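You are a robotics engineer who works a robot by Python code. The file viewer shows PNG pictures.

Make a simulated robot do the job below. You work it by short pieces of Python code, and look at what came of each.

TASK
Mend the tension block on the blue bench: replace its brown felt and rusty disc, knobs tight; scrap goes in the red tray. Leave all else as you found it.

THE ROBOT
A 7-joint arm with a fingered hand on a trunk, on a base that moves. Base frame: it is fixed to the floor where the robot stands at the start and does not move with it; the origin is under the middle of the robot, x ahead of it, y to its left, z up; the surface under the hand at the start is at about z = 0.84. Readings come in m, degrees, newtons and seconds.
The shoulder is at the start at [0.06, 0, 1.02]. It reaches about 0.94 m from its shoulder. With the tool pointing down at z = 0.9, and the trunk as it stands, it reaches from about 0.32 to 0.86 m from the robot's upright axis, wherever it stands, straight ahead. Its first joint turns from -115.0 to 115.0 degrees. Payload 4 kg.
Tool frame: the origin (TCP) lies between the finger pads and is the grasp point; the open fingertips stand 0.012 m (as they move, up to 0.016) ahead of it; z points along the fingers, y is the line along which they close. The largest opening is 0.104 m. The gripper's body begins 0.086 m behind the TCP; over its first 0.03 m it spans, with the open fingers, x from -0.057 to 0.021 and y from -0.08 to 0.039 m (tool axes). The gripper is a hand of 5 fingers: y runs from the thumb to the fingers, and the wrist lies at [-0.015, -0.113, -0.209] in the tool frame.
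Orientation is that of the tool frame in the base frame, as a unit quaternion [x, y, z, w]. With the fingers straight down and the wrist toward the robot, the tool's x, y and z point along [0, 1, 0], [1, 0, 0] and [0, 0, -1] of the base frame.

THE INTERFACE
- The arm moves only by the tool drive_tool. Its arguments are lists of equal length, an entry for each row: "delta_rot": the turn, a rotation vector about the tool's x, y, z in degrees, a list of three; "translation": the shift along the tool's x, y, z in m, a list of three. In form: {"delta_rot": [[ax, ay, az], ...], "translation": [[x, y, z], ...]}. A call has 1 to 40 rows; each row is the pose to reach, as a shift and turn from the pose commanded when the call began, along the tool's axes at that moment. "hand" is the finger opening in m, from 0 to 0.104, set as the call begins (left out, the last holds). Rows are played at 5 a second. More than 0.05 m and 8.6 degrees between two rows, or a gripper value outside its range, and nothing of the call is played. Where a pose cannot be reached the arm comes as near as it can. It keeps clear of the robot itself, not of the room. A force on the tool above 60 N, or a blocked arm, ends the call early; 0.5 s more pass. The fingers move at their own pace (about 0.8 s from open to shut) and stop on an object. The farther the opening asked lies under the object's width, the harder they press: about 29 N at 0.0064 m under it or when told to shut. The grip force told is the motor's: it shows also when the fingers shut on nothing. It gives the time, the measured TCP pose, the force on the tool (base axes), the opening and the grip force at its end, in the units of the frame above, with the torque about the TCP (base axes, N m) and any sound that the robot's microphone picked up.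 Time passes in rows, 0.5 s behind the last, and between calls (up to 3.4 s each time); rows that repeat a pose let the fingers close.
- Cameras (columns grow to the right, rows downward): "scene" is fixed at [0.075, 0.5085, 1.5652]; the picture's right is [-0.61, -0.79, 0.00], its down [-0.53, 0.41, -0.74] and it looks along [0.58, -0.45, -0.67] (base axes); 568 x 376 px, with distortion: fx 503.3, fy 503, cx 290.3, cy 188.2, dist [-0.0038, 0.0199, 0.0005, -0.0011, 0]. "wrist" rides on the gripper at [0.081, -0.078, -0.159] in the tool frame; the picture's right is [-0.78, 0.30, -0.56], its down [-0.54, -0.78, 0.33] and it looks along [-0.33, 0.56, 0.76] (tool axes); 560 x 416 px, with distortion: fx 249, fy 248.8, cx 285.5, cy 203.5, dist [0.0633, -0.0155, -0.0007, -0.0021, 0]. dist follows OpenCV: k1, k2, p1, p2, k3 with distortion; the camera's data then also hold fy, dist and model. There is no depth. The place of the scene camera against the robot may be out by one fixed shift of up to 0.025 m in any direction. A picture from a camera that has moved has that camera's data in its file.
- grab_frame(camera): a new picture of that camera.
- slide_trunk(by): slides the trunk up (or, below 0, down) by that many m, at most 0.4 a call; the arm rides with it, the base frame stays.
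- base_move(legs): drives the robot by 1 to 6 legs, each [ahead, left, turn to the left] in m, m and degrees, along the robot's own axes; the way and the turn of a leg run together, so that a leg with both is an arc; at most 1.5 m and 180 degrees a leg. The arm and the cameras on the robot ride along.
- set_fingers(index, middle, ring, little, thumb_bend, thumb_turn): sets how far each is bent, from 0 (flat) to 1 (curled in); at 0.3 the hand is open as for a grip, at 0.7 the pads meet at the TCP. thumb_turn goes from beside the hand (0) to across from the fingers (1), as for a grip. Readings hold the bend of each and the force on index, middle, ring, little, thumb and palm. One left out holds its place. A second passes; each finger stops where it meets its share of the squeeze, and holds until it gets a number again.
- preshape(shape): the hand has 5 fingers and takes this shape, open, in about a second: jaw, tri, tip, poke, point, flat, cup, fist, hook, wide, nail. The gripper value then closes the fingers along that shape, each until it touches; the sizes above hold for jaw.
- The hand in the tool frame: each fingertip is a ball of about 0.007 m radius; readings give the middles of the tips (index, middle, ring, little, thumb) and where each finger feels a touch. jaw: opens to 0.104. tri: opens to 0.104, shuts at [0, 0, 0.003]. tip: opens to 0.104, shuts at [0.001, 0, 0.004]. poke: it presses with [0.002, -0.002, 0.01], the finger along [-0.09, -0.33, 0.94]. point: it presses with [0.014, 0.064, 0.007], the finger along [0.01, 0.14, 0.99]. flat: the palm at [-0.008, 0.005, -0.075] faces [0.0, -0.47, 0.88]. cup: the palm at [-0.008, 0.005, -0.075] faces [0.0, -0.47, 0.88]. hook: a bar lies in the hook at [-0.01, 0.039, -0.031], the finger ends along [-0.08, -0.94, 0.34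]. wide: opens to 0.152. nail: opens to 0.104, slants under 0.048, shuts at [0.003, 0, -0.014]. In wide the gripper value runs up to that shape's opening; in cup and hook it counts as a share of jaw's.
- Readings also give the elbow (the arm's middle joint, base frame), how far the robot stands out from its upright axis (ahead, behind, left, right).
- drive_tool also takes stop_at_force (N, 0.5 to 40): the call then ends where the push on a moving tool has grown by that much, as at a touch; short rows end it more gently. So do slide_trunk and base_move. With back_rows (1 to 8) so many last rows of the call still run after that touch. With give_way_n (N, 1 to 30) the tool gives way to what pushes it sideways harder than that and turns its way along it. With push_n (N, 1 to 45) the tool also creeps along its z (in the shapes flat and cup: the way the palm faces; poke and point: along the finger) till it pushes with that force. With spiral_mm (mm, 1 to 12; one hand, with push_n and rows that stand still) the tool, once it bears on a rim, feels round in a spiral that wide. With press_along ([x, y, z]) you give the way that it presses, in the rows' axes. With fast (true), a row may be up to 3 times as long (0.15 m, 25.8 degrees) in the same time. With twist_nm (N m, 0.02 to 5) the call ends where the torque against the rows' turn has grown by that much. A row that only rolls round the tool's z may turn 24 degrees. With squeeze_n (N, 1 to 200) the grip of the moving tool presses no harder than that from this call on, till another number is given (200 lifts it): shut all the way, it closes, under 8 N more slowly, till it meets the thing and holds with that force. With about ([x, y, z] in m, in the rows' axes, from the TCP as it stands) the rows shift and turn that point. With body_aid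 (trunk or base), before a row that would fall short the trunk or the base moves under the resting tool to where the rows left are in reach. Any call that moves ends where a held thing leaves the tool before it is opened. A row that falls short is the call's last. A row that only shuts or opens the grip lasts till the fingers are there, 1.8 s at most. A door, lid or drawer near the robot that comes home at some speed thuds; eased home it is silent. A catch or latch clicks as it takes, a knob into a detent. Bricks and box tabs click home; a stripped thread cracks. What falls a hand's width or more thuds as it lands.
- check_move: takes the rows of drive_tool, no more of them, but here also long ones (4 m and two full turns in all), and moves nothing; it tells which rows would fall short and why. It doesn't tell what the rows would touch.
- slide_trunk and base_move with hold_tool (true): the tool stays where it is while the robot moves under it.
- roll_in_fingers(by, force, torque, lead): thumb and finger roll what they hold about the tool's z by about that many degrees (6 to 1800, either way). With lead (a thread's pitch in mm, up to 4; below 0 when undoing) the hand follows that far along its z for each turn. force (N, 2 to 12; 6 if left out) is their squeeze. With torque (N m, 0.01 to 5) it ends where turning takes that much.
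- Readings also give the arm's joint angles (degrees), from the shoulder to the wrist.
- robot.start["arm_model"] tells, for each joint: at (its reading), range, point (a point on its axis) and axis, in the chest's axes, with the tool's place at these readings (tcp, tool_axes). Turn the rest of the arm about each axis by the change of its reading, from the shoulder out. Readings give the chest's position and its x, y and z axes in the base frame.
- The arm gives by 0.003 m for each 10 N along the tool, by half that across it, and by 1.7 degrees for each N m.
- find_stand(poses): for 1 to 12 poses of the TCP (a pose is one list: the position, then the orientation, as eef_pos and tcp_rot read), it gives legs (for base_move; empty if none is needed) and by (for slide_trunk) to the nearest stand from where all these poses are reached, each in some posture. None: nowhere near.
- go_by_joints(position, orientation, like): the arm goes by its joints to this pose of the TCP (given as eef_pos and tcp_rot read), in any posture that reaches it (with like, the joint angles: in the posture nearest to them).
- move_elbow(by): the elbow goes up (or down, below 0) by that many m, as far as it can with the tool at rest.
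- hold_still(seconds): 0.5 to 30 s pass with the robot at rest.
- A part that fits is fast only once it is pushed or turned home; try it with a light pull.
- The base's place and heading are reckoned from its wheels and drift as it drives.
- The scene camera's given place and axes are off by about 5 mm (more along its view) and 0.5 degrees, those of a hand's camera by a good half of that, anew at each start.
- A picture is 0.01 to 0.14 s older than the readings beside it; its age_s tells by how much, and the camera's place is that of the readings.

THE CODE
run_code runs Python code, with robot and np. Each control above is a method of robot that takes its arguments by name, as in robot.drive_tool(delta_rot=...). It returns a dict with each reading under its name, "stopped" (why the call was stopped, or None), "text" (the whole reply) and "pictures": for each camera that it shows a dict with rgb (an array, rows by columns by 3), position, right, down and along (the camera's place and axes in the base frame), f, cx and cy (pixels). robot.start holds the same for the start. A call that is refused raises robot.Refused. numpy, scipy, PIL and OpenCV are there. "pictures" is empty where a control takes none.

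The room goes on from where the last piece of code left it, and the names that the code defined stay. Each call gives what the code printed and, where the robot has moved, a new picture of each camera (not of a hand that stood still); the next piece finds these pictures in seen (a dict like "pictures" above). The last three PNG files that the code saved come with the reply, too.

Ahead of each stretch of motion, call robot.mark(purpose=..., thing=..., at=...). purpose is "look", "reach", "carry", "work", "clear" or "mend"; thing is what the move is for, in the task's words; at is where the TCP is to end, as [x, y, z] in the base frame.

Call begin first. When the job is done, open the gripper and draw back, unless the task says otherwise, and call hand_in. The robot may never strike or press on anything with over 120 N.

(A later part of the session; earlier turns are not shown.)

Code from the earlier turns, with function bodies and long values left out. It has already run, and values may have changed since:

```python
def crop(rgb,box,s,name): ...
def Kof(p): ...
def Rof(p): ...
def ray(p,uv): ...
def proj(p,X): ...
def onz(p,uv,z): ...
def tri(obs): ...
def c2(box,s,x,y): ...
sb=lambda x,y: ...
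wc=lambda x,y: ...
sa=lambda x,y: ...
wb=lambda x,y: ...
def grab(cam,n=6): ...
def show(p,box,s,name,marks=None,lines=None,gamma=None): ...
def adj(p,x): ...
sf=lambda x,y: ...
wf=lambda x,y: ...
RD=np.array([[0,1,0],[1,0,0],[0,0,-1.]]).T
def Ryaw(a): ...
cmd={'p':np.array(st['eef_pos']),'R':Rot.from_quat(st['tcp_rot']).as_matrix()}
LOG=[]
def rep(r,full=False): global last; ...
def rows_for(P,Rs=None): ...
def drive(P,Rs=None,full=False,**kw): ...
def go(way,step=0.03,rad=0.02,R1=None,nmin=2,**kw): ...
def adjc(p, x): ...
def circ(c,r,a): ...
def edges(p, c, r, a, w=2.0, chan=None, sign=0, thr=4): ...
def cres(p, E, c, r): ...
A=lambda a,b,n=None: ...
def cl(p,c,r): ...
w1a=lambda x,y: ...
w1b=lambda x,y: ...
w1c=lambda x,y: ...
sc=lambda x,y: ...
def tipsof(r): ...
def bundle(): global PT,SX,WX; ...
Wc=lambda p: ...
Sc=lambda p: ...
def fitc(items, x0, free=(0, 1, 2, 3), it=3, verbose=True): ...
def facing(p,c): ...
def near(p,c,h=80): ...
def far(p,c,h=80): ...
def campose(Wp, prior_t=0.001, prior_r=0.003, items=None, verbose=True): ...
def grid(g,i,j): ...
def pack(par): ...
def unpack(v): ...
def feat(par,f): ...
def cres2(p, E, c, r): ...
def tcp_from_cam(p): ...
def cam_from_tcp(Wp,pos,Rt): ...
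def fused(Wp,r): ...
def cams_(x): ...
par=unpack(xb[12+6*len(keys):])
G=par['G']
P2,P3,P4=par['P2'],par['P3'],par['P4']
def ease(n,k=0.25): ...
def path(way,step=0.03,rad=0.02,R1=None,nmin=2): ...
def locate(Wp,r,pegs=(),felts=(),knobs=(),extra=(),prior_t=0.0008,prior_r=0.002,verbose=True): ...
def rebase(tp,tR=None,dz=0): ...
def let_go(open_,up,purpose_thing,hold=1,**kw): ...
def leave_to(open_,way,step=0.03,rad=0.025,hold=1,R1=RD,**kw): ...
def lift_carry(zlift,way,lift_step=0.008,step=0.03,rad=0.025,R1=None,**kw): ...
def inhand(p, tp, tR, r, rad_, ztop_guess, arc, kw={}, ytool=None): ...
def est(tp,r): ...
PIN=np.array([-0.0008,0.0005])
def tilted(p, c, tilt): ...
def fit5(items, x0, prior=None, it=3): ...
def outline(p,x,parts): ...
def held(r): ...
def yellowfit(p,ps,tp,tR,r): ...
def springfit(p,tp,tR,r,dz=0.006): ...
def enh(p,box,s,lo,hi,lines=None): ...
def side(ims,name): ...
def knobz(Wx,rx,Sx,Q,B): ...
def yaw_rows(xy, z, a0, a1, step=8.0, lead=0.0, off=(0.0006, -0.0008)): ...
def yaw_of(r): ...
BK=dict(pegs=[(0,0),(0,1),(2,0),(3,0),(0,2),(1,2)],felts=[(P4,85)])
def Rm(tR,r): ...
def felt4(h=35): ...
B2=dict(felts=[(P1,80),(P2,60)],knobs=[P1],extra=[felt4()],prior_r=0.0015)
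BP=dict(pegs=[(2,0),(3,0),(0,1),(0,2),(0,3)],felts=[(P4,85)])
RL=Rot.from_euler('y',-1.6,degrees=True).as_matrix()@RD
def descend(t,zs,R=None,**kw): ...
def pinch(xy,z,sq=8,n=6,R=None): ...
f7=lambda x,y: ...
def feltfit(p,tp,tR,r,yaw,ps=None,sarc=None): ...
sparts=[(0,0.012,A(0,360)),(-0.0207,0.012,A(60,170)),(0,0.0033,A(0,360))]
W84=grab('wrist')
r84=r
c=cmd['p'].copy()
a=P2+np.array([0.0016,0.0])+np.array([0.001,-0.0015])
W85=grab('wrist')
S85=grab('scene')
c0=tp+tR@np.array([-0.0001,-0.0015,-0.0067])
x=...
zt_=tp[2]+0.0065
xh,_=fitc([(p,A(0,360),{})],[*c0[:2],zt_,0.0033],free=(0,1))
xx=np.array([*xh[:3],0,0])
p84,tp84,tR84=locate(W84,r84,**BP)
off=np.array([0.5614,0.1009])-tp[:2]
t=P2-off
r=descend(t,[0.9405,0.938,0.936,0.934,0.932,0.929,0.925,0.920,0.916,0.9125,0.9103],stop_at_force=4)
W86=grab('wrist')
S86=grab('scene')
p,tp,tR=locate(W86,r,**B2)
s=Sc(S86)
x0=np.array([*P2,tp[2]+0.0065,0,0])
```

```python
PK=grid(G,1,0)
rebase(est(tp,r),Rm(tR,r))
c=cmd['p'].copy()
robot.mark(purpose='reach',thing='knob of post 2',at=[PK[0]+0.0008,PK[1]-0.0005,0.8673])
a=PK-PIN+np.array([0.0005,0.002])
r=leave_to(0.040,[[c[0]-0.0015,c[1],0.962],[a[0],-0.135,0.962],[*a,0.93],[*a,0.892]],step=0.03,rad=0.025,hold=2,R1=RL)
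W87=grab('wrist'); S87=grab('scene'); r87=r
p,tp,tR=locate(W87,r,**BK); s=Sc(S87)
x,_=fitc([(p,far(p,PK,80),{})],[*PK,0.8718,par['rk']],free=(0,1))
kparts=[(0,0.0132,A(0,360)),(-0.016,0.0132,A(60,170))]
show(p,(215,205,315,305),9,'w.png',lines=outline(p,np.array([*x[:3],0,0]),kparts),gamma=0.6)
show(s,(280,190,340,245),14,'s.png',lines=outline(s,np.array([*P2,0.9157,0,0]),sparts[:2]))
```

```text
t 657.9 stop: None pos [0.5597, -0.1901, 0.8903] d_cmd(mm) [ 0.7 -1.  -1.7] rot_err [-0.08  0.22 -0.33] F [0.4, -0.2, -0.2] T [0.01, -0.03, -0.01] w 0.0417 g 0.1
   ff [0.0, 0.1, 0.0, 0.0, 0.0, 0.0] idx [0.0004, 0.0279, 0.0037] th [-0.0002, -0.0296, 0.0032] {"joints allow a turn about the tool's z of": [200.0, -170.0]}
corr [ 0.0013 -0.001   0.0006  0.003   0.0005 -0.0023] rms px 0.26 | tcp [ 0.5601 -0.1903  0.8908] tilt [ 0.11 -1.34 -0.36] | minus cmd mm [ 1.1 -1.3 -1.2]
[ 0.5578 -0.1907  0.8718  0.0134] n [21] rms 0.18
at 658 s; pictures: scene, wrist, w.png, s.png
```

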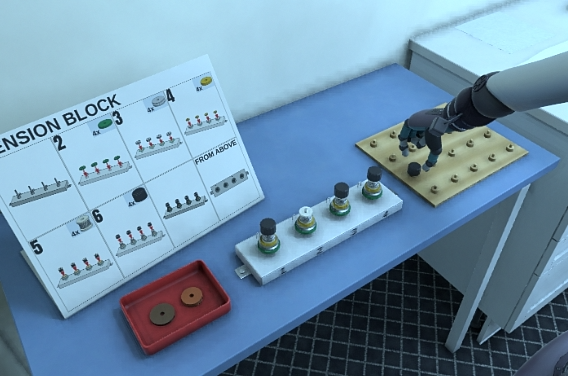

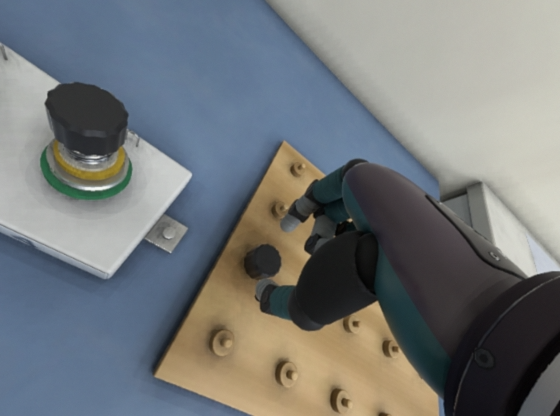

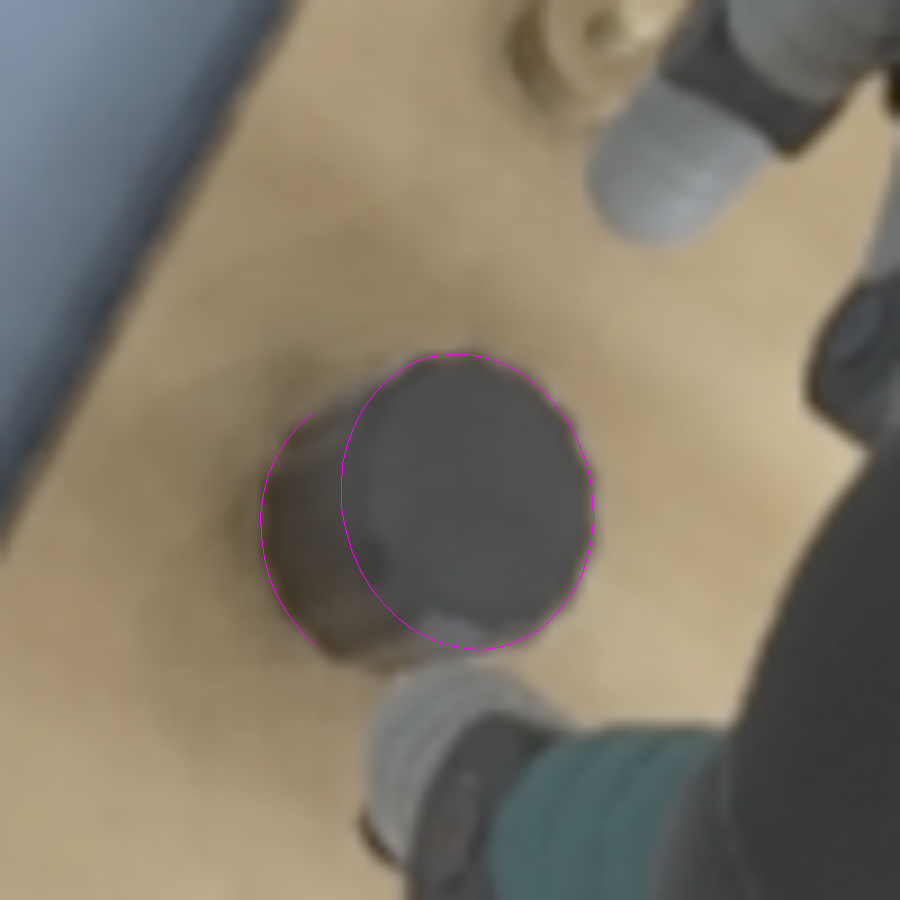

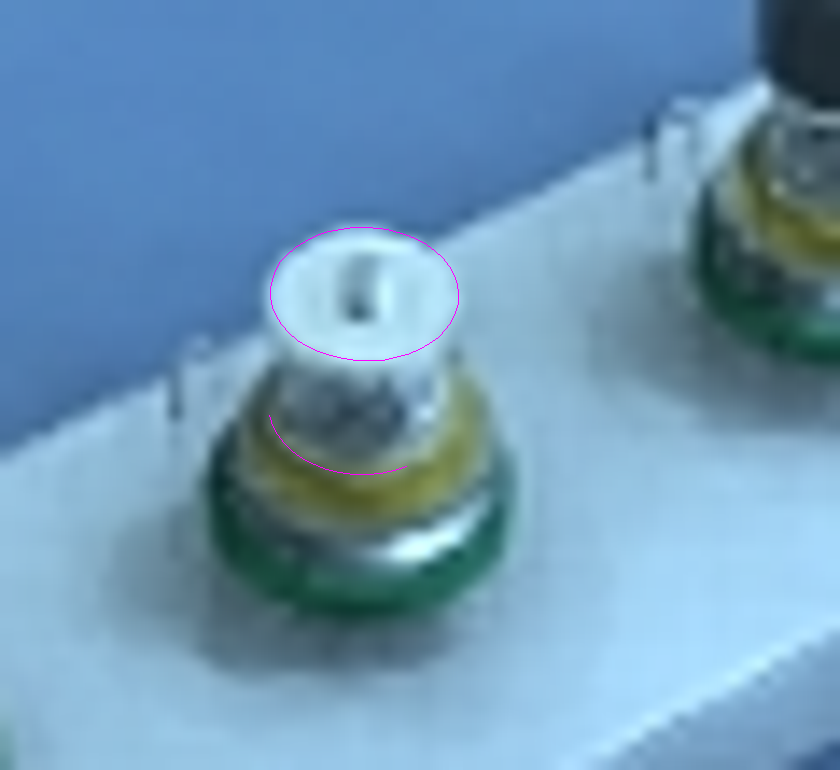

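```python
CK=np.array([0.5577,-0.1907])
rebase(est(tp,r),Rm(tR,r))
t=CK-PIN; zt=0.8673
r=descend(t,[0.887,0.880,0.874,0.8695,zt],R=RD)
W88=grab('wrist'); p,tp,tR=locate(W88,r,**BK)
e=est(tp,r); print('err mm',(e-np.array([*t,zt]))*1e3)
x,_=fitc([(p,far(p,PK,70),{})],[*CK,0.8718,par['rk']],free=(0,1))
if np.linalg.norm(e[:2]-t)<0.002 and abs(e[2]-zt)<0.002:
    rebase(e,Rm(tR,r))
    r=pinch(t,zt,sq=8,n=5,R=RD)
    print(held(r))
W89=grab('wrist'); S89=grab('scene'); r89=r; p,tp,tR=locate(W89,r,**BK); s=Sc(S89)
x,_=fitc([(p,A(230,320),{}),(p,A(40,70),{})],[*CK,0.8718,par['rk']],free=(0,1))
print('tool',tR.T@(x[:3]-tp), tR.T@(np.array([*CK,0.8718])-tp))
show(p,(235,215,315,295),11,'w.png',lines=outline(p,np.array([*CK,0.8718,0,0]),kparts),gamma=0.55)
```

```text
t 659.2 stop: None pos [0.5576, -0.1902, 0.8677] d_cmd(mm) [-0.9  1.   0.4] rot_err [ 0.16 -0.32  0.16] F [0.1, 0.5, 0.0] T [-0.01, 0.02, 0.03] w 0.0417 g 0.1
   ff [0.0, 0.0, 0.0, 0.0, 0.0, 0.0] idx [0.0004, 0.0279, 0.0037] th [-0.0002, -0.0296, 0.0032] {"joints allow a turn about the tool's z of": [210.0, -170.0]}
corr [ 0.001  -0.0013  0.0003  0.0037  0.0013 -0.001 ] rms px 0.3 | tcp [ 0.558  -0.1906  0.8671] tilt [ 0.4  -0.21  0.14] | minus cmd mm [-0.5  0.6 -0.2]
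err mm [-0.5291  0.6236  0.0361]
[ 0.5578 -0.1908  0.8718  0.0134] n [18] rms 0.19
t 660.8 stop: None pos [0.5581, -0.1905, 0.868] d_cmd(mm) [-0.4  0.7  0.7] rot_err [-0.08  0.08  0.32] F [0.4, 1.0, -0.2] T [0.02, 0.01, -0.05] w 0.02 g 7.9
   ff [8.4, 0.1, 0.0, 0.1, 8.2, 0.1] idx [-0.0006, 0.0156, 0.0041] th [0.0, -0.019, 0.0028] {'mean force': [0.06, 0.07, 0.13], 'touch': [[0.0, 0.0126, 0.0042], None, None, None, [-0.0002, -0.0143, 0.0029]], "joints allow a turn about the tool's z of": [200.0, -170.0]}
True
corr [ 0.0004 -0.0006 -0.0002  0.003   0.0022 -0.0025] rms px 0.28 | tcp [ 0.5588 -0.1909  0.8674] tilt [0.03 0.17 0.14] | minus cmd mm [0.3 0.3 0.1]
[ 0.5582 -0.1911  0.8718  0.0134] n [12, 4] rms 0.22
tool [-0.0002 -0.0006 -0.0044] [ 0.0002 -0.0011 -0.0044]
at 661 s; pictures: scene, wrist, w.png
```

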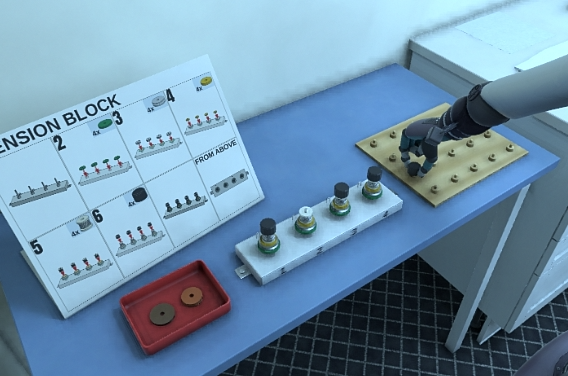

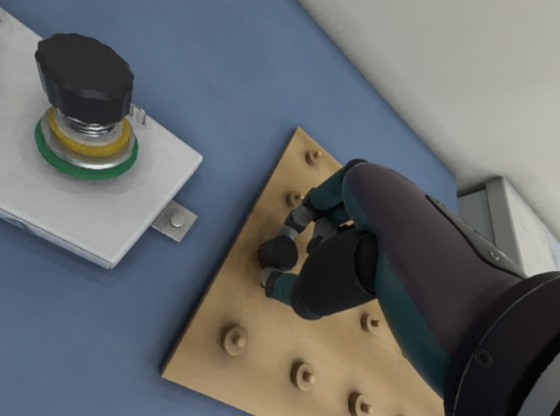

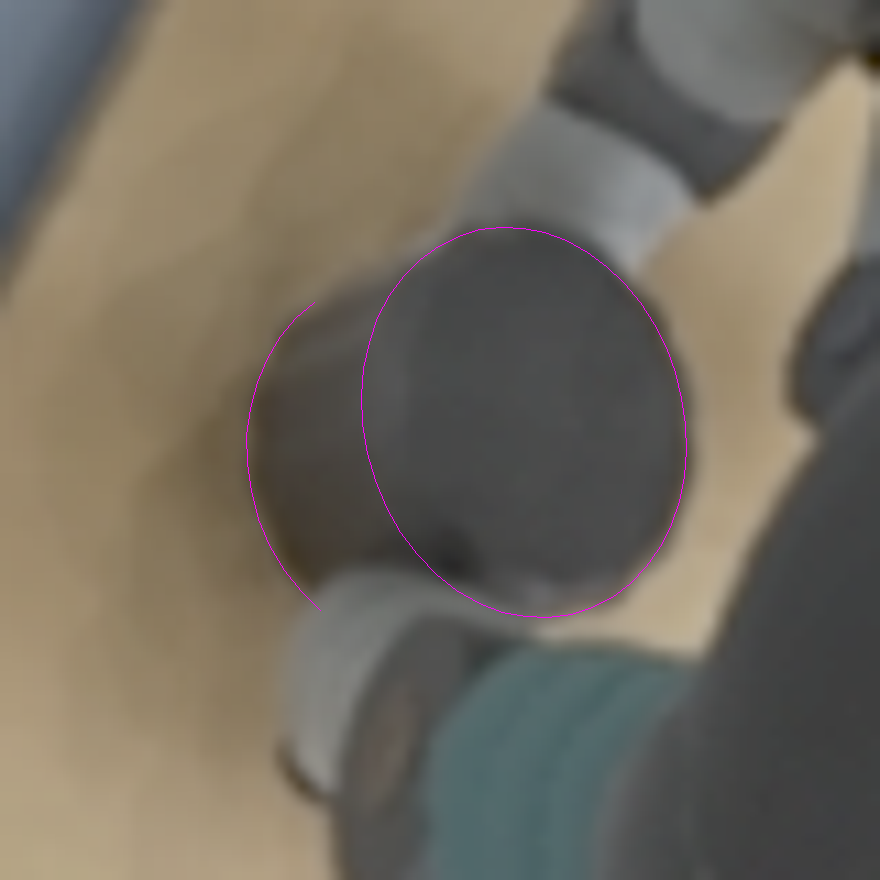

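```python
robot.mark(purpose='carry',thing='knob of post 2',at=[P2[0]+0.001,P2[1],0.931])
c=cmd['p'].copy(); a=P2+np.array([0.001,0.0])+np.array([0.0005,-0.0015])
r=lift_carry(0.882,[[c[0],c[1],0.93],[c[0]+0.001,-0.14,0.966],[*a,0.966],[*a,0.942]],lift_step=0.007,step=0.03,rad=0.028,R1=RD)
W90=grab('wrist'); S90=grab('scene'); r90=r
p,tp,tR=locate(W90,r,**B2); s=Sc(S90); print(held(r))
c0=tp+tR@np.array([0.0,-0.0009,-0.0044])
x,_=fitc([(p,A(230,320),{}),(p,A(40,70),{})],[*c0,par['rk']],free=(0,1))
xb,_=fitc([(p,A(80,150),{})],[*c0[:2],c0[2]-0.016,0.0132],free=(0,1))
print('tool',tR.T@(x[:3]-tp),'vs P2',(x[:2]-P2)*1e3,(xb[:2]-P2)*1e3,(c0[:2]-P2)*1e3)
xx=np.array([*c0,0,0])
show(p,(235,215,315,295),11,'w.png',lines=outline(p,xx,kparts),gamma=0.55)
show(s,(282,178,332,228),16,'s.png',lines=outline(s,xx,kparts),gamma=0.7)
for l in LOG:
    if 330<l['time_s']<420: print(l['time_s'],l['stopped'],l['eef_pos'],l['contact_force'],l['width'])
```

```text
t 666.7 stop: None pos [0.5616, 0.0999, 0.9413] d_cmd(mm) [-0.7  0.5 -0.7] rot_err [-0.24  0.08  0.32] F [-0.6, -0.3, -0.2] T [0.0, 0.02, -0.02] w 0.0197 g 8.0
   ff [7.9, 0.0, 0.0, 0.0, 7.9, 0.0] idx [-0.0006, 0.0169, 0.0043] th [0.001, -0.0189, 0.0025] {'touch': [[0.0001, 0.0117, 0.0036], None, None, None, [0.0014, -0.014, 0.0032]], "joints allow a turn about the tool's z of": [160.0, -190.0]}
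corr [-0.0003  0.0006 -0.0001  0.0012  0.0008 -0.0004] rms px 0.39 | tcp [0.5614 0.101  0.9406] tilt [-0.14  0.12  0.32] | minus cmd mm [-0.9  1.6 -1.4]
True
[0.561  0.1012 0.945  0.0134] n [12, 4] rms 0.27
[0.5608 0.1015 0.929  0.0132] n [9] rms 0.17
tool [ 0.0002 -0.0004 -0.0044] vs P2 [0.1953 0.2533] [0.0028 0.5939] [-0.3083  0.0884]
346.6 None [0.5426, -0.0581, 0.924] [6.4, -1.1, 0.5] 0.0329
352.3 None [0.5522, -0.0584, 0.9272] [-0.1, -0.2, 0.1] 0.0479
353.6 None [0.5536, -0.0599, 0.9264] [-0.1, 0.7, -0.6] 0.0224
356.9 stopped in row 8: the torque grew by the amount asked; the commanded pose is now the measured one [0.5556, -0.0599, 0.9267] [-0.1, -0.5, 0.2] 0.0164
361.1 None [0.5617, 0.1007, 0.9279] [-0.3, 0.2, -0.3] 0.0424
363.6 None [0.5621, 0.1, 0.9269] [0.6, 0.8, 0.4] 0.0191
364.5 None [0.5622, 0.1, 0.9269] [-0.5, -0.1, 0.6] 0.0189
365.3 None [0.5626, 0.1001, 0.9269] [-0.6, -0.5, -0.1] 0.0189
366.3 None [0.5625, 0.1002, 0.9269] [1.0, -1.9, -0.6] 0.0189
at 667 s; pictures: scene, wrist, w.png, s.png
```

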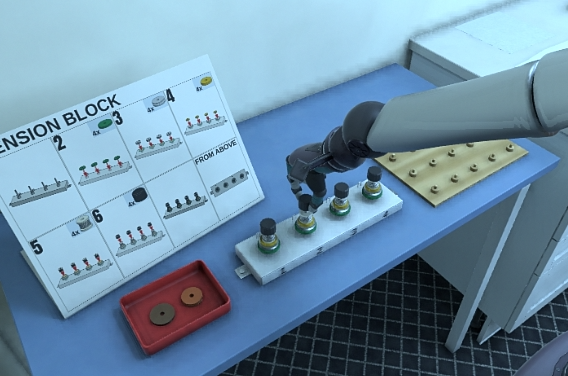

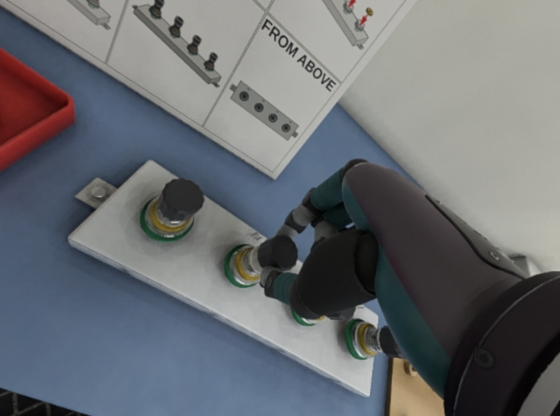

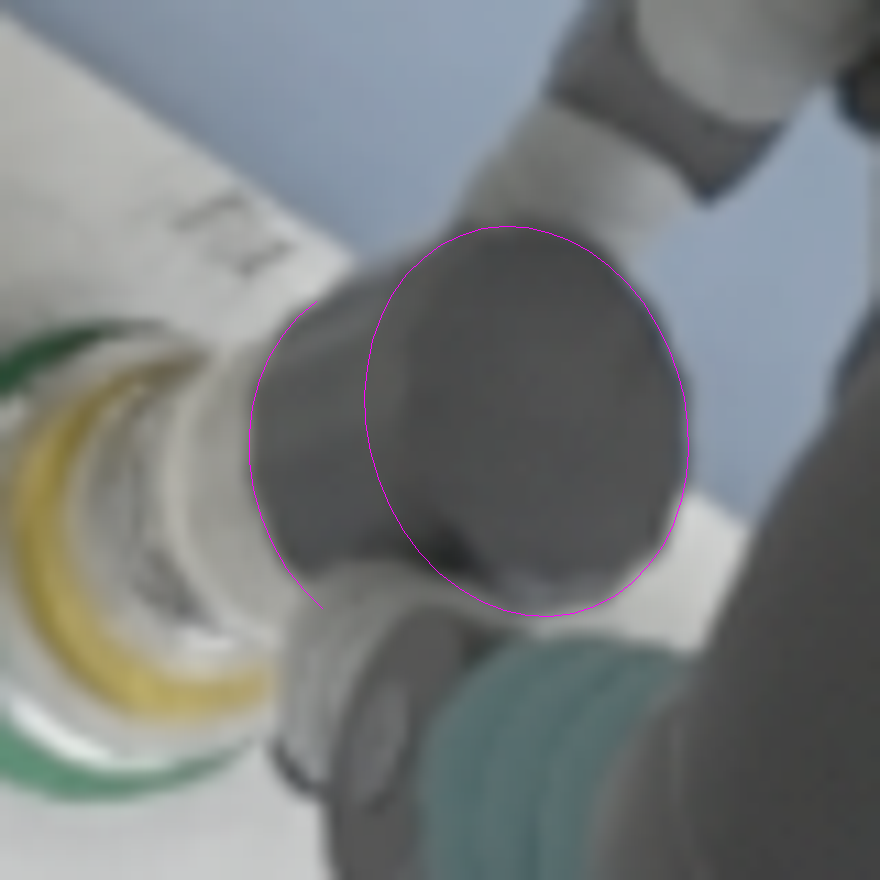

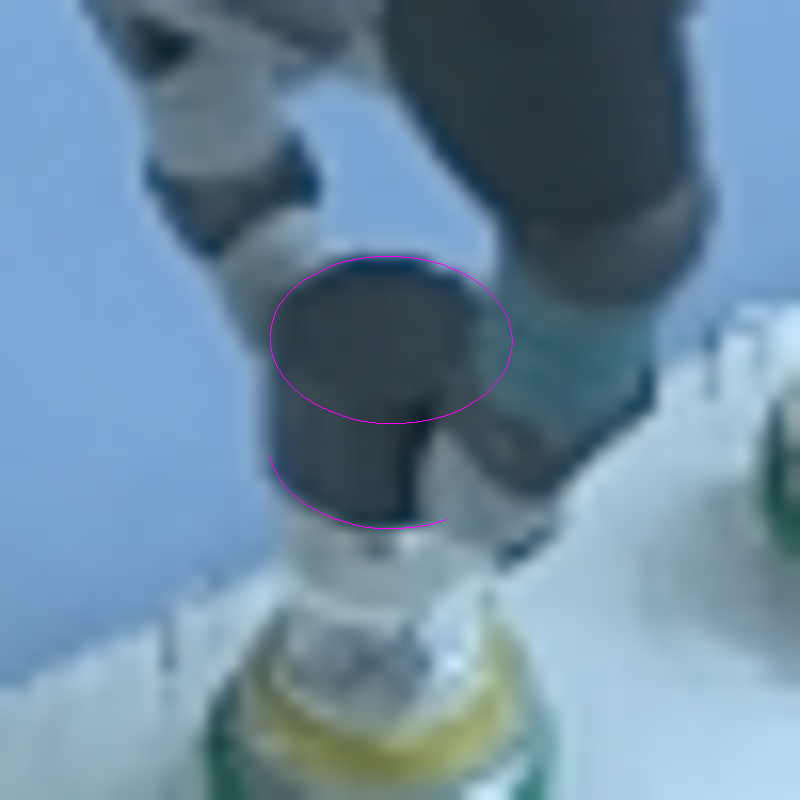

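```python
off=np.array([0.5608,0.1012])-tp[:2]
rebase(est(tp,r),Rm(tR,r))
t=P2-off; print(t)
r=descend(t,[0.938,0.9355,0.9335,0.932,0.931],R=RD,stop_at_force=4)
if not r['stopped']:
    r=drive([cmd['p'].copy()]*4,[RD]*4,push_n=3,full=True)
W91=grab('wrist'); S91=grab('scene'); r91=r
p,tp,tR=knobz(W91,r,S91,P2,B2); s=Sc(S91)
xx=np.array([*P2,tp[2]+0.0044,0,0])
show(p,(235,215,315,295),11,'w.png',lines=outline(p,xx,kparts),gamma=0.55)
show(s,(282,183,332,233),16,'s.png',lines=outline(s,xx,kparts),gamma=0.7)
for l in LOG:
    if 255<l['time_s']<350: print(l['time_s'],l['stopped'],l['eef_pos'],l['contact_force'],l['width'], l['text'][:400] if l['time_s']>340 else '')
```

```text
[0.5614 0.1008]
t 668.1 stop: None pos [0.5617, 0.0989, 0.9325] d_cmd(mm) [ 0.3 -1.9  1.5] rot_err [ 0.    0.   -0.16] F [0.1, -0.3, -0.8] T [0.01, 0.0, 0.03] w 0.0197 g 7.9
   ff [7.9, 0.0, 0.1, 0.0, 8.0, 0.1] idx [-0.0006, 0.0169, 0.0043] th [0.001, -0.0189, 0.0025] {'touch': [[-0.0003, 0.0113, 0.0041], None, None, None, [0.0006, -0.0141, 0.0035]], "joints allow a turn about the tool's z of": [170.0, -190.0]}
t 669.1 stop: None pos [0.5614, 0.0993, 0.9297] d_cmd(mm) [-0.  -1.5 -1.3] rot_err [ 0.   -0.16 -0.32] F [-0.1, 0.7, 4.9] T [-0.02, -0.01, 0.01] w 0.0189 g 8.1
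   ff [9.0, 0.1, 0.1, 0.0, 9.0, 0.1] idx [-0.0006, 0.0169, 0.0043] th [0.0003, -0.0188, 0.0029] {'mean force': [0.73, -0.04, 1.1], 'touch': [[0.0003, 0.0123, 0.0039], None, None, None, [0.0002, -0.0128, 0.003]], "joints allow a turn about the tool's z of": [170.0, -200.0]}
time_s: 669.1
eef_pos: [0.5614, 0.0993, 0.9297]
tcp_rot: [0.709, 0.705, 0.001, 0.001]
contact_force: [-0.1, 0.7, 4.9]
mean force: [0.73, -0.04, 1.1]
torque: [-0.02, -0.01, 0.01]
width: 0.0189
grasp_force: 8.1
shape: tip
bend: [0.62, 1.0, 1.0, 1.0, 0.63, 1.0]
finger forces: [9.0, 0.1, 0.1, 0.0, 9.0, 0.1]
fingertips: [[-0.0006, 0.0169, 0.0043], [-0.0086, -0.003, -0.0595], [-0.0245, -0.0041, -0.0655], [-0.0371, -0.0047, -0.0707], [0.0003, -0.0188, 0.0029]]
touch: [[0.0003, 0.0123, 0.0039], -, -, -, [0.0002, -0.0128, 0.003]]
joint angles: [-19.7, 19.2, -8.9, 107.5, -15.2, 17.6, 25.5]
elbow: [0.1687, 0.0378, 1.3482]
joints allow a turn about the tool's z of: [170.0, -200.0]
trunk travel left (down, up): [-0.596, 0.394]
robot x, y, heading: [-0.0011, 0.0012, 0.1]
stands out: [0.605, 0.276, 0.276, 0.276]
chest position: [0.0008, 0.0005, 1.0159]
chest axes: [[1.0, 0.0001, -0.0009], [-0.0001, 1.0, -0.0009], [0.0009, 0.0009, 1.0]]
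corr [-0.0002  0.0003 -0.0003  0.0004  0.0004  0.0002] rms px 0.34 | tcp [0.5616 0.1001 0.9289] tilt [ 0.05 -0.19 -0.22] | minus cmd mm [ 0.2 -0.7 -2.1]
[0.5608 0.1009 0.9355 0.0134] n [14] rms 0.19
[0.5608 0.1009 0.9181 0.0131] n [10] rms 0.32
[0.5608 0.1009 0.9356 0.0131] n [7] rms 0.08
[0.5608 0.1009 0.9167 0.0131] n [8] rms 0.08
257.4 None [0.5573, -0.1898, 0.8682] [0.0, 0.1, 0.4] 0.0394 
259.0 None [0.5589, -0.192, 0.8662] [0.3, -0.1, -0.3] 0.0203 
262.0 None [0.5518, -0.0596, 0.9414] [0.0, 0.1, -0.4] 0.0202 
263.8 None [0.5541, -0.0614, 0.9306] [0.8, -1.2, -0.9] 0.0198 
264.8 None [0.553, -0.0619, 0.9284] [0.9, -0.3, 4.6] 0.0197 
346.6 None [0.5426, -0.0581, 0.924] [6.4, -1.1, 0.5] 0.0329 time_s: 346.6
eef_pos: [0.5426, -0.0581, 0.924]
tcp_rot: [0.804, -0.595, -0.004, 0.001]
contact_force: [6.4, -1.1, 0.5]
mean force: [0.8, 3.48, 0.29]
torque: [0.02, -0.01, -0.04]
width: 0.0329
grasp_force: 0.1
shape: tip
bend: [0.57, 0.93, 0.95, 0.96, 0.57, 1.0]
finger forces: [0.0, 0.0, 0.0, 0.1, 5.9, 0.1]
fingertips: [[-0.0006, 0.0232, 0.0037], [-0.009, -0.0036, -0.0478], [-0.0248, -0.0071, -0.0
at 669 s; pictures: scene, wrist, w.png, s.png
```

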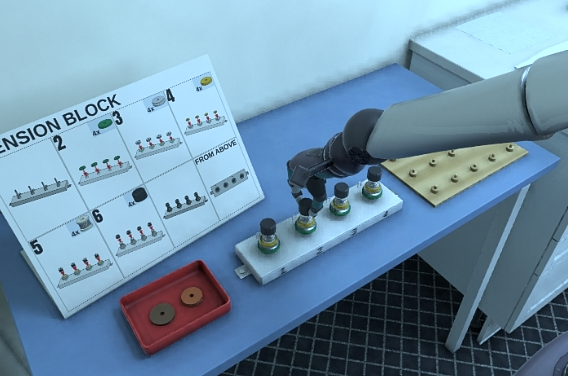

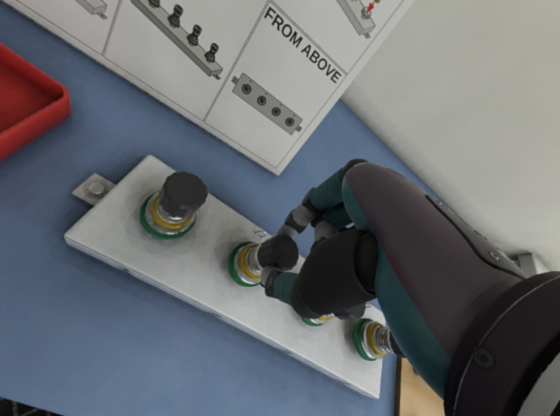

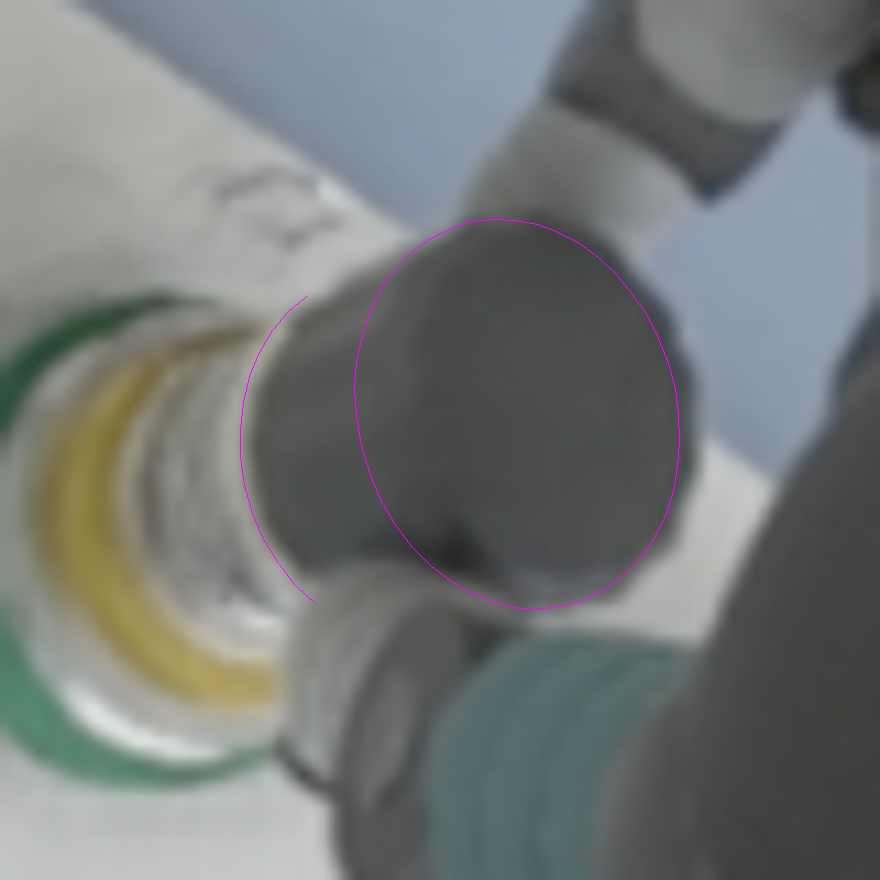

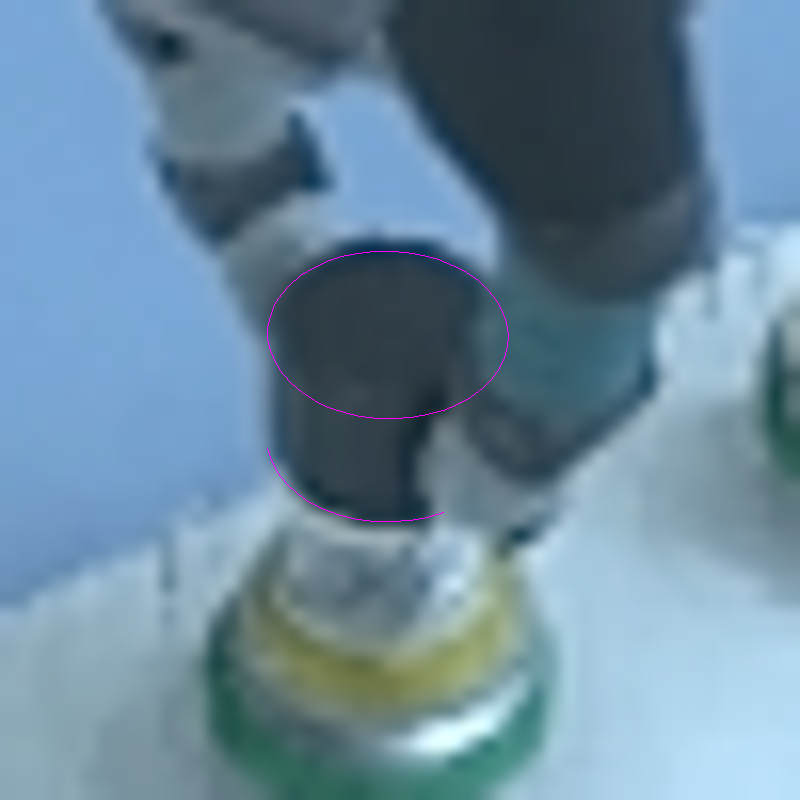

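```python
for i,l in enumerate(LOG):
    if 'roll' in l['text'].lower() or (l['stopped'] and 'torque' in l['stopped']):
        print(LOG[i-1]['time_s'],LOG[i-1]['eef_pos'],LOG[i-1]['tcp_rot'],'->',l['time_s'],l['stopped'],l['eef_pos'],l['tcp_rot'],l['torque'],l['width'])
        print([x for x in l['text'].split('\n') if 'roll' in x.lower()],{k:l[k] for k in l if k not in r91})
```

```text
5.4 [0.5518, -0.0582, 0.9259] [0.707, 0.707, 0.0, -0.001] -> 78.0 None [0.5534, -0.0598, 0.9274] [0.71, 0.704, -0.004, 0.006] [0.01, -0.05, 0.04] 0.0276
['fingers rolled: -720.0'] {'fingers rolled': -720.0, 'strokes': 6}
78.0 [0.5534, -0.0598, 0.9274] [0.71, 0.704, -0.004, 0.006] -> 146.7 it has come off its thread and is still held [0.5514, -0.0584, 0.9369] [-0.639, 0.769, -0.005, 0.001] [0.0, 0.0, 0.03] 0.0179
['fingers rolled: -890.0'] {'fingers rolled': -890.0, 'strokes': 6}
264.8 [0.553, -0.0619, 0.9284] [0.709, 0.705, 0.0, 0.0] -> 346.6 None [0.5426, -0.0581, 0.924] [0.804, -0.595, -0.004, 0.001] [0.02, -0.01, -0.04] 0.0329
['fingers rolled: 1447.0'] {'fingers rolled': 1447.0, 'strokes': 30}
353.6 [0.5536, -0.0599, 0.9264] [0.572, 0.821, 0.0, 0.0] -> 356.9 stopped in row 8: the torque grew by the amount asked; the commanded pose is now the measured one [0.5556, -0.0599, 0.9267] [0.715, 0.699, 0.0, 0.002] [0.03, -0.07, 0.27] 0.0164
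[] {'stopped in row 8': 'the torque grew by the amount asked; the commanded pose is now the measured one'}
366.3 [0.5625, 0.1002, 0.9269] [0.709, 0.705, 0.001, -0.001] -> 440.9 None [0.5618, 0.1004, 0.9297] [-0.702, 0.712, 0.001, 0.001] [-0.02, 0.0, 0.01] 0.0287
['fingers rolled: -900.0'] {'fingers rolled': -900.0, 'strokes': 6}
440.9 [0.5618, 0.1004, 0.9297] [-0.702, 0.712, 0.001, 0.001] -> 490.9 it has come off its thread and is still held [0.5612, 0.0995, 0.9364] [-0.702, 0.713, 0.0, -0.001] [0.0, 0.02, 0.04] 0.0203
['fingers rolled: -540.0'] {'fingers rolled': -540.0, 'strokes': 4}
at 669 s; pictures: none, as the robot has not moved
```

```python
robot.mark(purpose='work',thing='knob of post 2',at=[0.5615,0.1003,0.927])
r=rep(robot.roll_in_fingers(by=720,force=8,lead=1.0,torque=0.1),True)
print('yaw',yaw_of(r))
W92=grab('wrist'); S92=grab('scene'); r92=r
s=Sc(S92)
xx=np.array([*P2,0.9335,0,0])
show(s,(282,183,332,233),16,'s.png',lines=outline(s,xx,kparts),gamma=0.7)
if abs(yaw_of(r))<20:
    p,tp,tR=knobz(W92,r,S92,P2,B2)
    show(p,(235,215,315,295),11,'w.png',lines=outline(p,xx,kparts),gamma=0.55)
```

```text
t 701.2 stop: None pos [0.5617, 0.0986, 0.926] d_cmd(mm) [ 0.3 -2.2 -5. ] rot_err [-0.08 -0.08 -0.16] F [0.3, -0.4, 0.0] T [0.04, -0.02, 0.0] w 0.0252 g 0.0
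   ff [0.0, 0.0, 0.0, 0.1, 0.1, 0.0] idx [0.0067, 0.0203, 0.0042] th [-0.0069, -0.0209, 0.0024] {'fingers rolled': 724.0, 'strokes': 16}
time_s: 701.2
eef_pos: [0.5617, 0.0986, 0.926]
tcp_rot: [0.708, 0.706, 0.0, 0.001]
contact_force: [0.3, -0.4, 0.0]
torque: [0.04, -0.02, 0.0]
width: 0.0252
grasp_force: 0.0
shape: tip
bend: [0.6, 0.95, 0.98, 0.99, 0.63, 1.0]
finger forces: [0.0, 0.0, 0.0, 0.1, 0.1, 0.0]
fingertips: [[0.0067, 0.0203, 0.0042], [-0.0081, -0.0029, -0.0504], [-0.0249, -0.0045, -0.0595], [-0.0364, -0.0056, -0.0664], [-0.0069, -0.0209, 0.0024]]
joint angles: [-19.8, 19.5, -9.1, 107.7, -15.3, 17.2, 25.7]
elbow: [0.1681, 0.0392, 1.3448]
trunk travel left (down, up): [-0.596, 0.394]
robot x, y, heading: [-0.0011, 0.0012, 0.1]
stands out: [0.607, 0.276, 0.276, 0.276]
chest position: [0.001, 0.0004, 1.0158]
chest axes: [[1.0, 0.0, -0.0012], [0.0, 1.0, -0.0009], [0.0012, 0.0009, 1.0]]
fingers rolled: 724.0
strokes: 16
yaw -0.16208125091964842
corr [-0.0006  0.0008 -0.0001  0.0005  0.0008 -0.    ] rms px 0.42 | tcp [0.5608 0.0997 0.9258] tilt [-0.02 -0.01 -0.19] | minus cmd mm [-0.6 -1.1 -5.2]
[0.5608 0.1009 0.933  0.0134] n [14] rms 0.22
[0.5608 0.1009 0.9172 0.0131] n [10] rms 0.22
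[0.5608 0.1009 0.9328 0.0131] n [7] rms 0.05
[0.5608 0.1009 0.9166 0.0131] n [8] rms 0.06
at 701 s; pictures: scene, wrist, s.png, w.png
```

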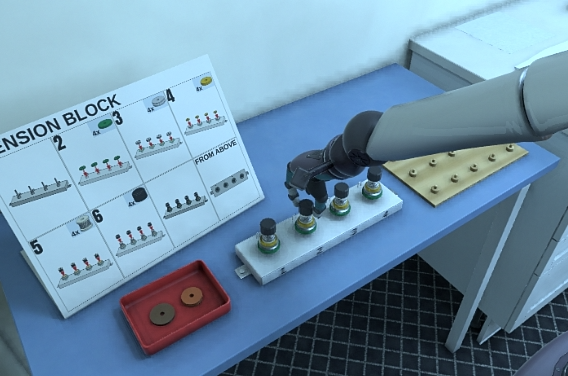

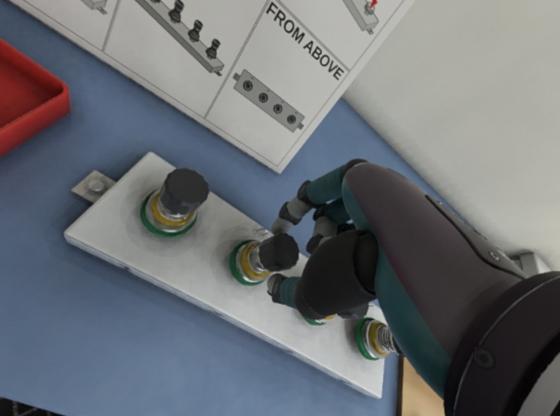

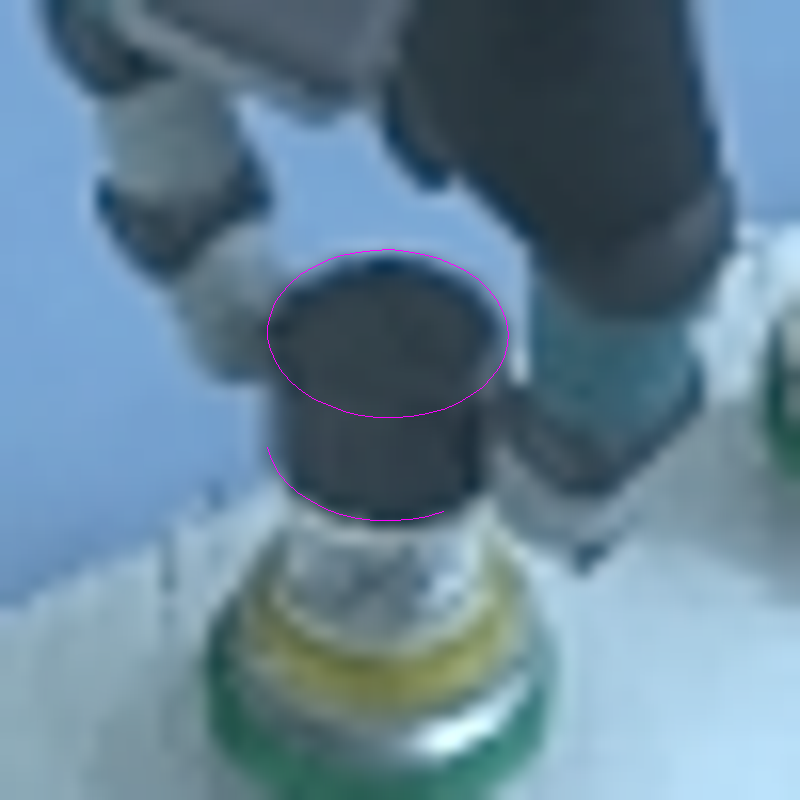

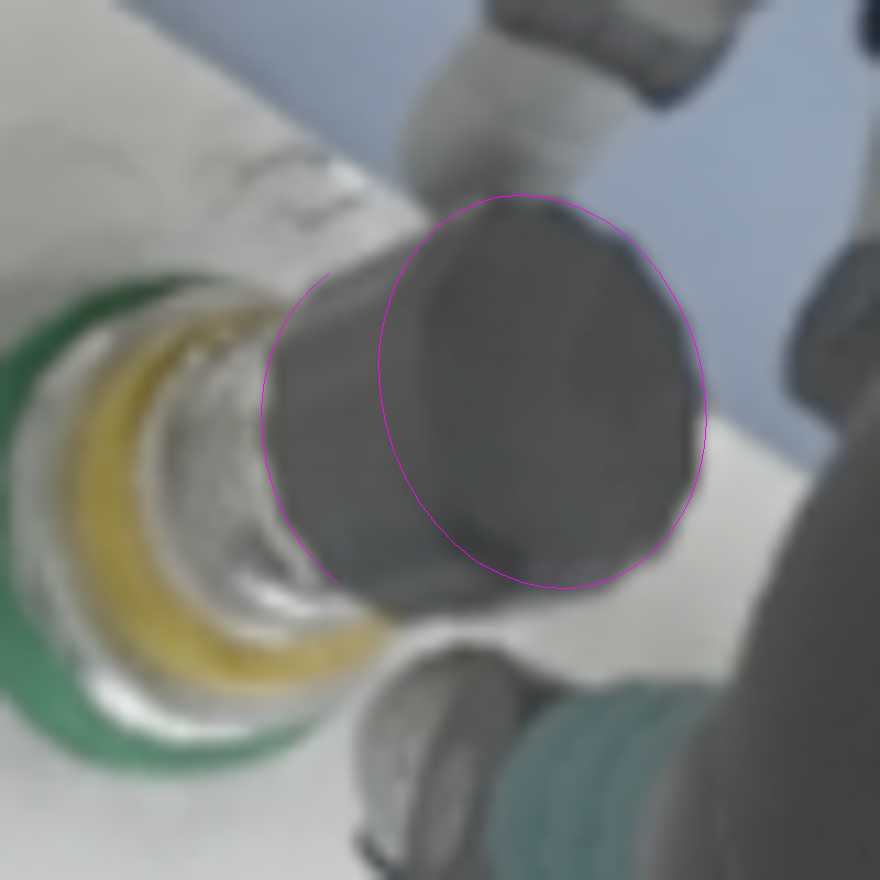

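```python
r=rep(robot.roll_in_fingers(by=900,force=8,lead=1.0,torque=0.1),True)
print('yaw',yaw_of(r))
W93=grab('wrist'); S93=grab('scene'); r93=r
s=Sc(S93)
xx=np.array([*P2,0.9315,0,0])
show(s,(282,183,332,233),16,'s.png',lines=outline(s,xx,kparts),gamma=0.7)
if abs(yaw_of(r))<20:
    p,tp,tR=knobz(W93,r,S93,P2,B2)
    show(p,(235,215,315,295),11,'w.png',lines=outline(p,xx,kparts),gamma=0.55)
```

```text
t 723.9 stop: the twist at the wrist rose to the torque asked for pos [0.5611, 0.0994, 0.924] d_cmd(mm) [-0.3 -1.4 -7. ] rot_err [-0.08 -0.08 -0.16] F [0.2, 0.4, -0.1] T [-0.03, -0.01, 0.02] w 0.0309 g 0.0
   ff [0.1, 0.0, 0.0, 0.1, 0.1, 0.0] idx [-0.0003, 0.0216, 0.0039] th [-0.001, -0.0229, 0.003] {'mean force': [-1.41, -0.32, 0.15], 'fingers rolled': 434.0, 'strokes': 10}
time_s: 723.9
eef_pos: [0.5611, 0.0994, 0.924]
tcp_rot: [0.708, 0.706, 0.0, 0.001]
contact_force: [0.2, 0.4, -0.1]
mean force: [-1.41, -0.32, 0.15]
torque: [-0.03, -0.01, 0.02]
width: 0.0309
grasp_force: 0.0
shape: tip
bend: [0.58, 0.95, 0.97, 0.99, 0.59, 1.0]
finger forces: [0.1, 0.0, 0.0, 0.1, 0.1, 0.0]
fingertips: [[-0.0003, 0.0216, 0.0039], [-0.0084, -0.0029, -0.0516], [-0.0251, -0.0069, -0.0591], [-0.0366, -0.0075, -0.0653], [-0.001, -0.0229, 0.003]]
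joint angles: [-19.9, 19.7, -9.1, 107.8, -15.4, 17.0, 25.8]
elbow: [0.1692, 0.0394, 1.3452]
trunk travel left (down, up): [-0.596, 0.394]
robot x, y, heading: [-0.0011, 0.0012, 0.1]
stands out: [0.609, 0.276, 0.276, 0.276]
chest position: [0.001, 0.0005, 1.0158]
chest axes: [[1.0, 0.0002, -0.0012], [-0.0002, 1.0, -0.0009], [0.0012, 0.0009, 1.0]]
fingers rolled: 434.0
strokes: 10
stopped: the twist at the wrist rose to the torque asked for
yaw -0.16208125091964842
corr [-0.      0.0007 -0.0002  0.0012  0.0003  0.    ] rms px 0.36 | tcp [0.5612 0.1002 0.924 ] tilt [ 0.   -0.06 -0.17] | minus cmd mm [-0.2 -0.6 -7. ]
[0.5608 0.1009 0.9312 0.0134] n [14] rms 0.31
[0.5608 0.1009 0.9154 0.0131] n [10] rms 0.29
[0.5608 0.1009 0.931  0.0131] n [7] rms 0.07
[0.5608 0.1009 0.9154 0.0131] n [8] rms 0.2
at 724 s; pictures: scene, wrist, s.png, w.png
```

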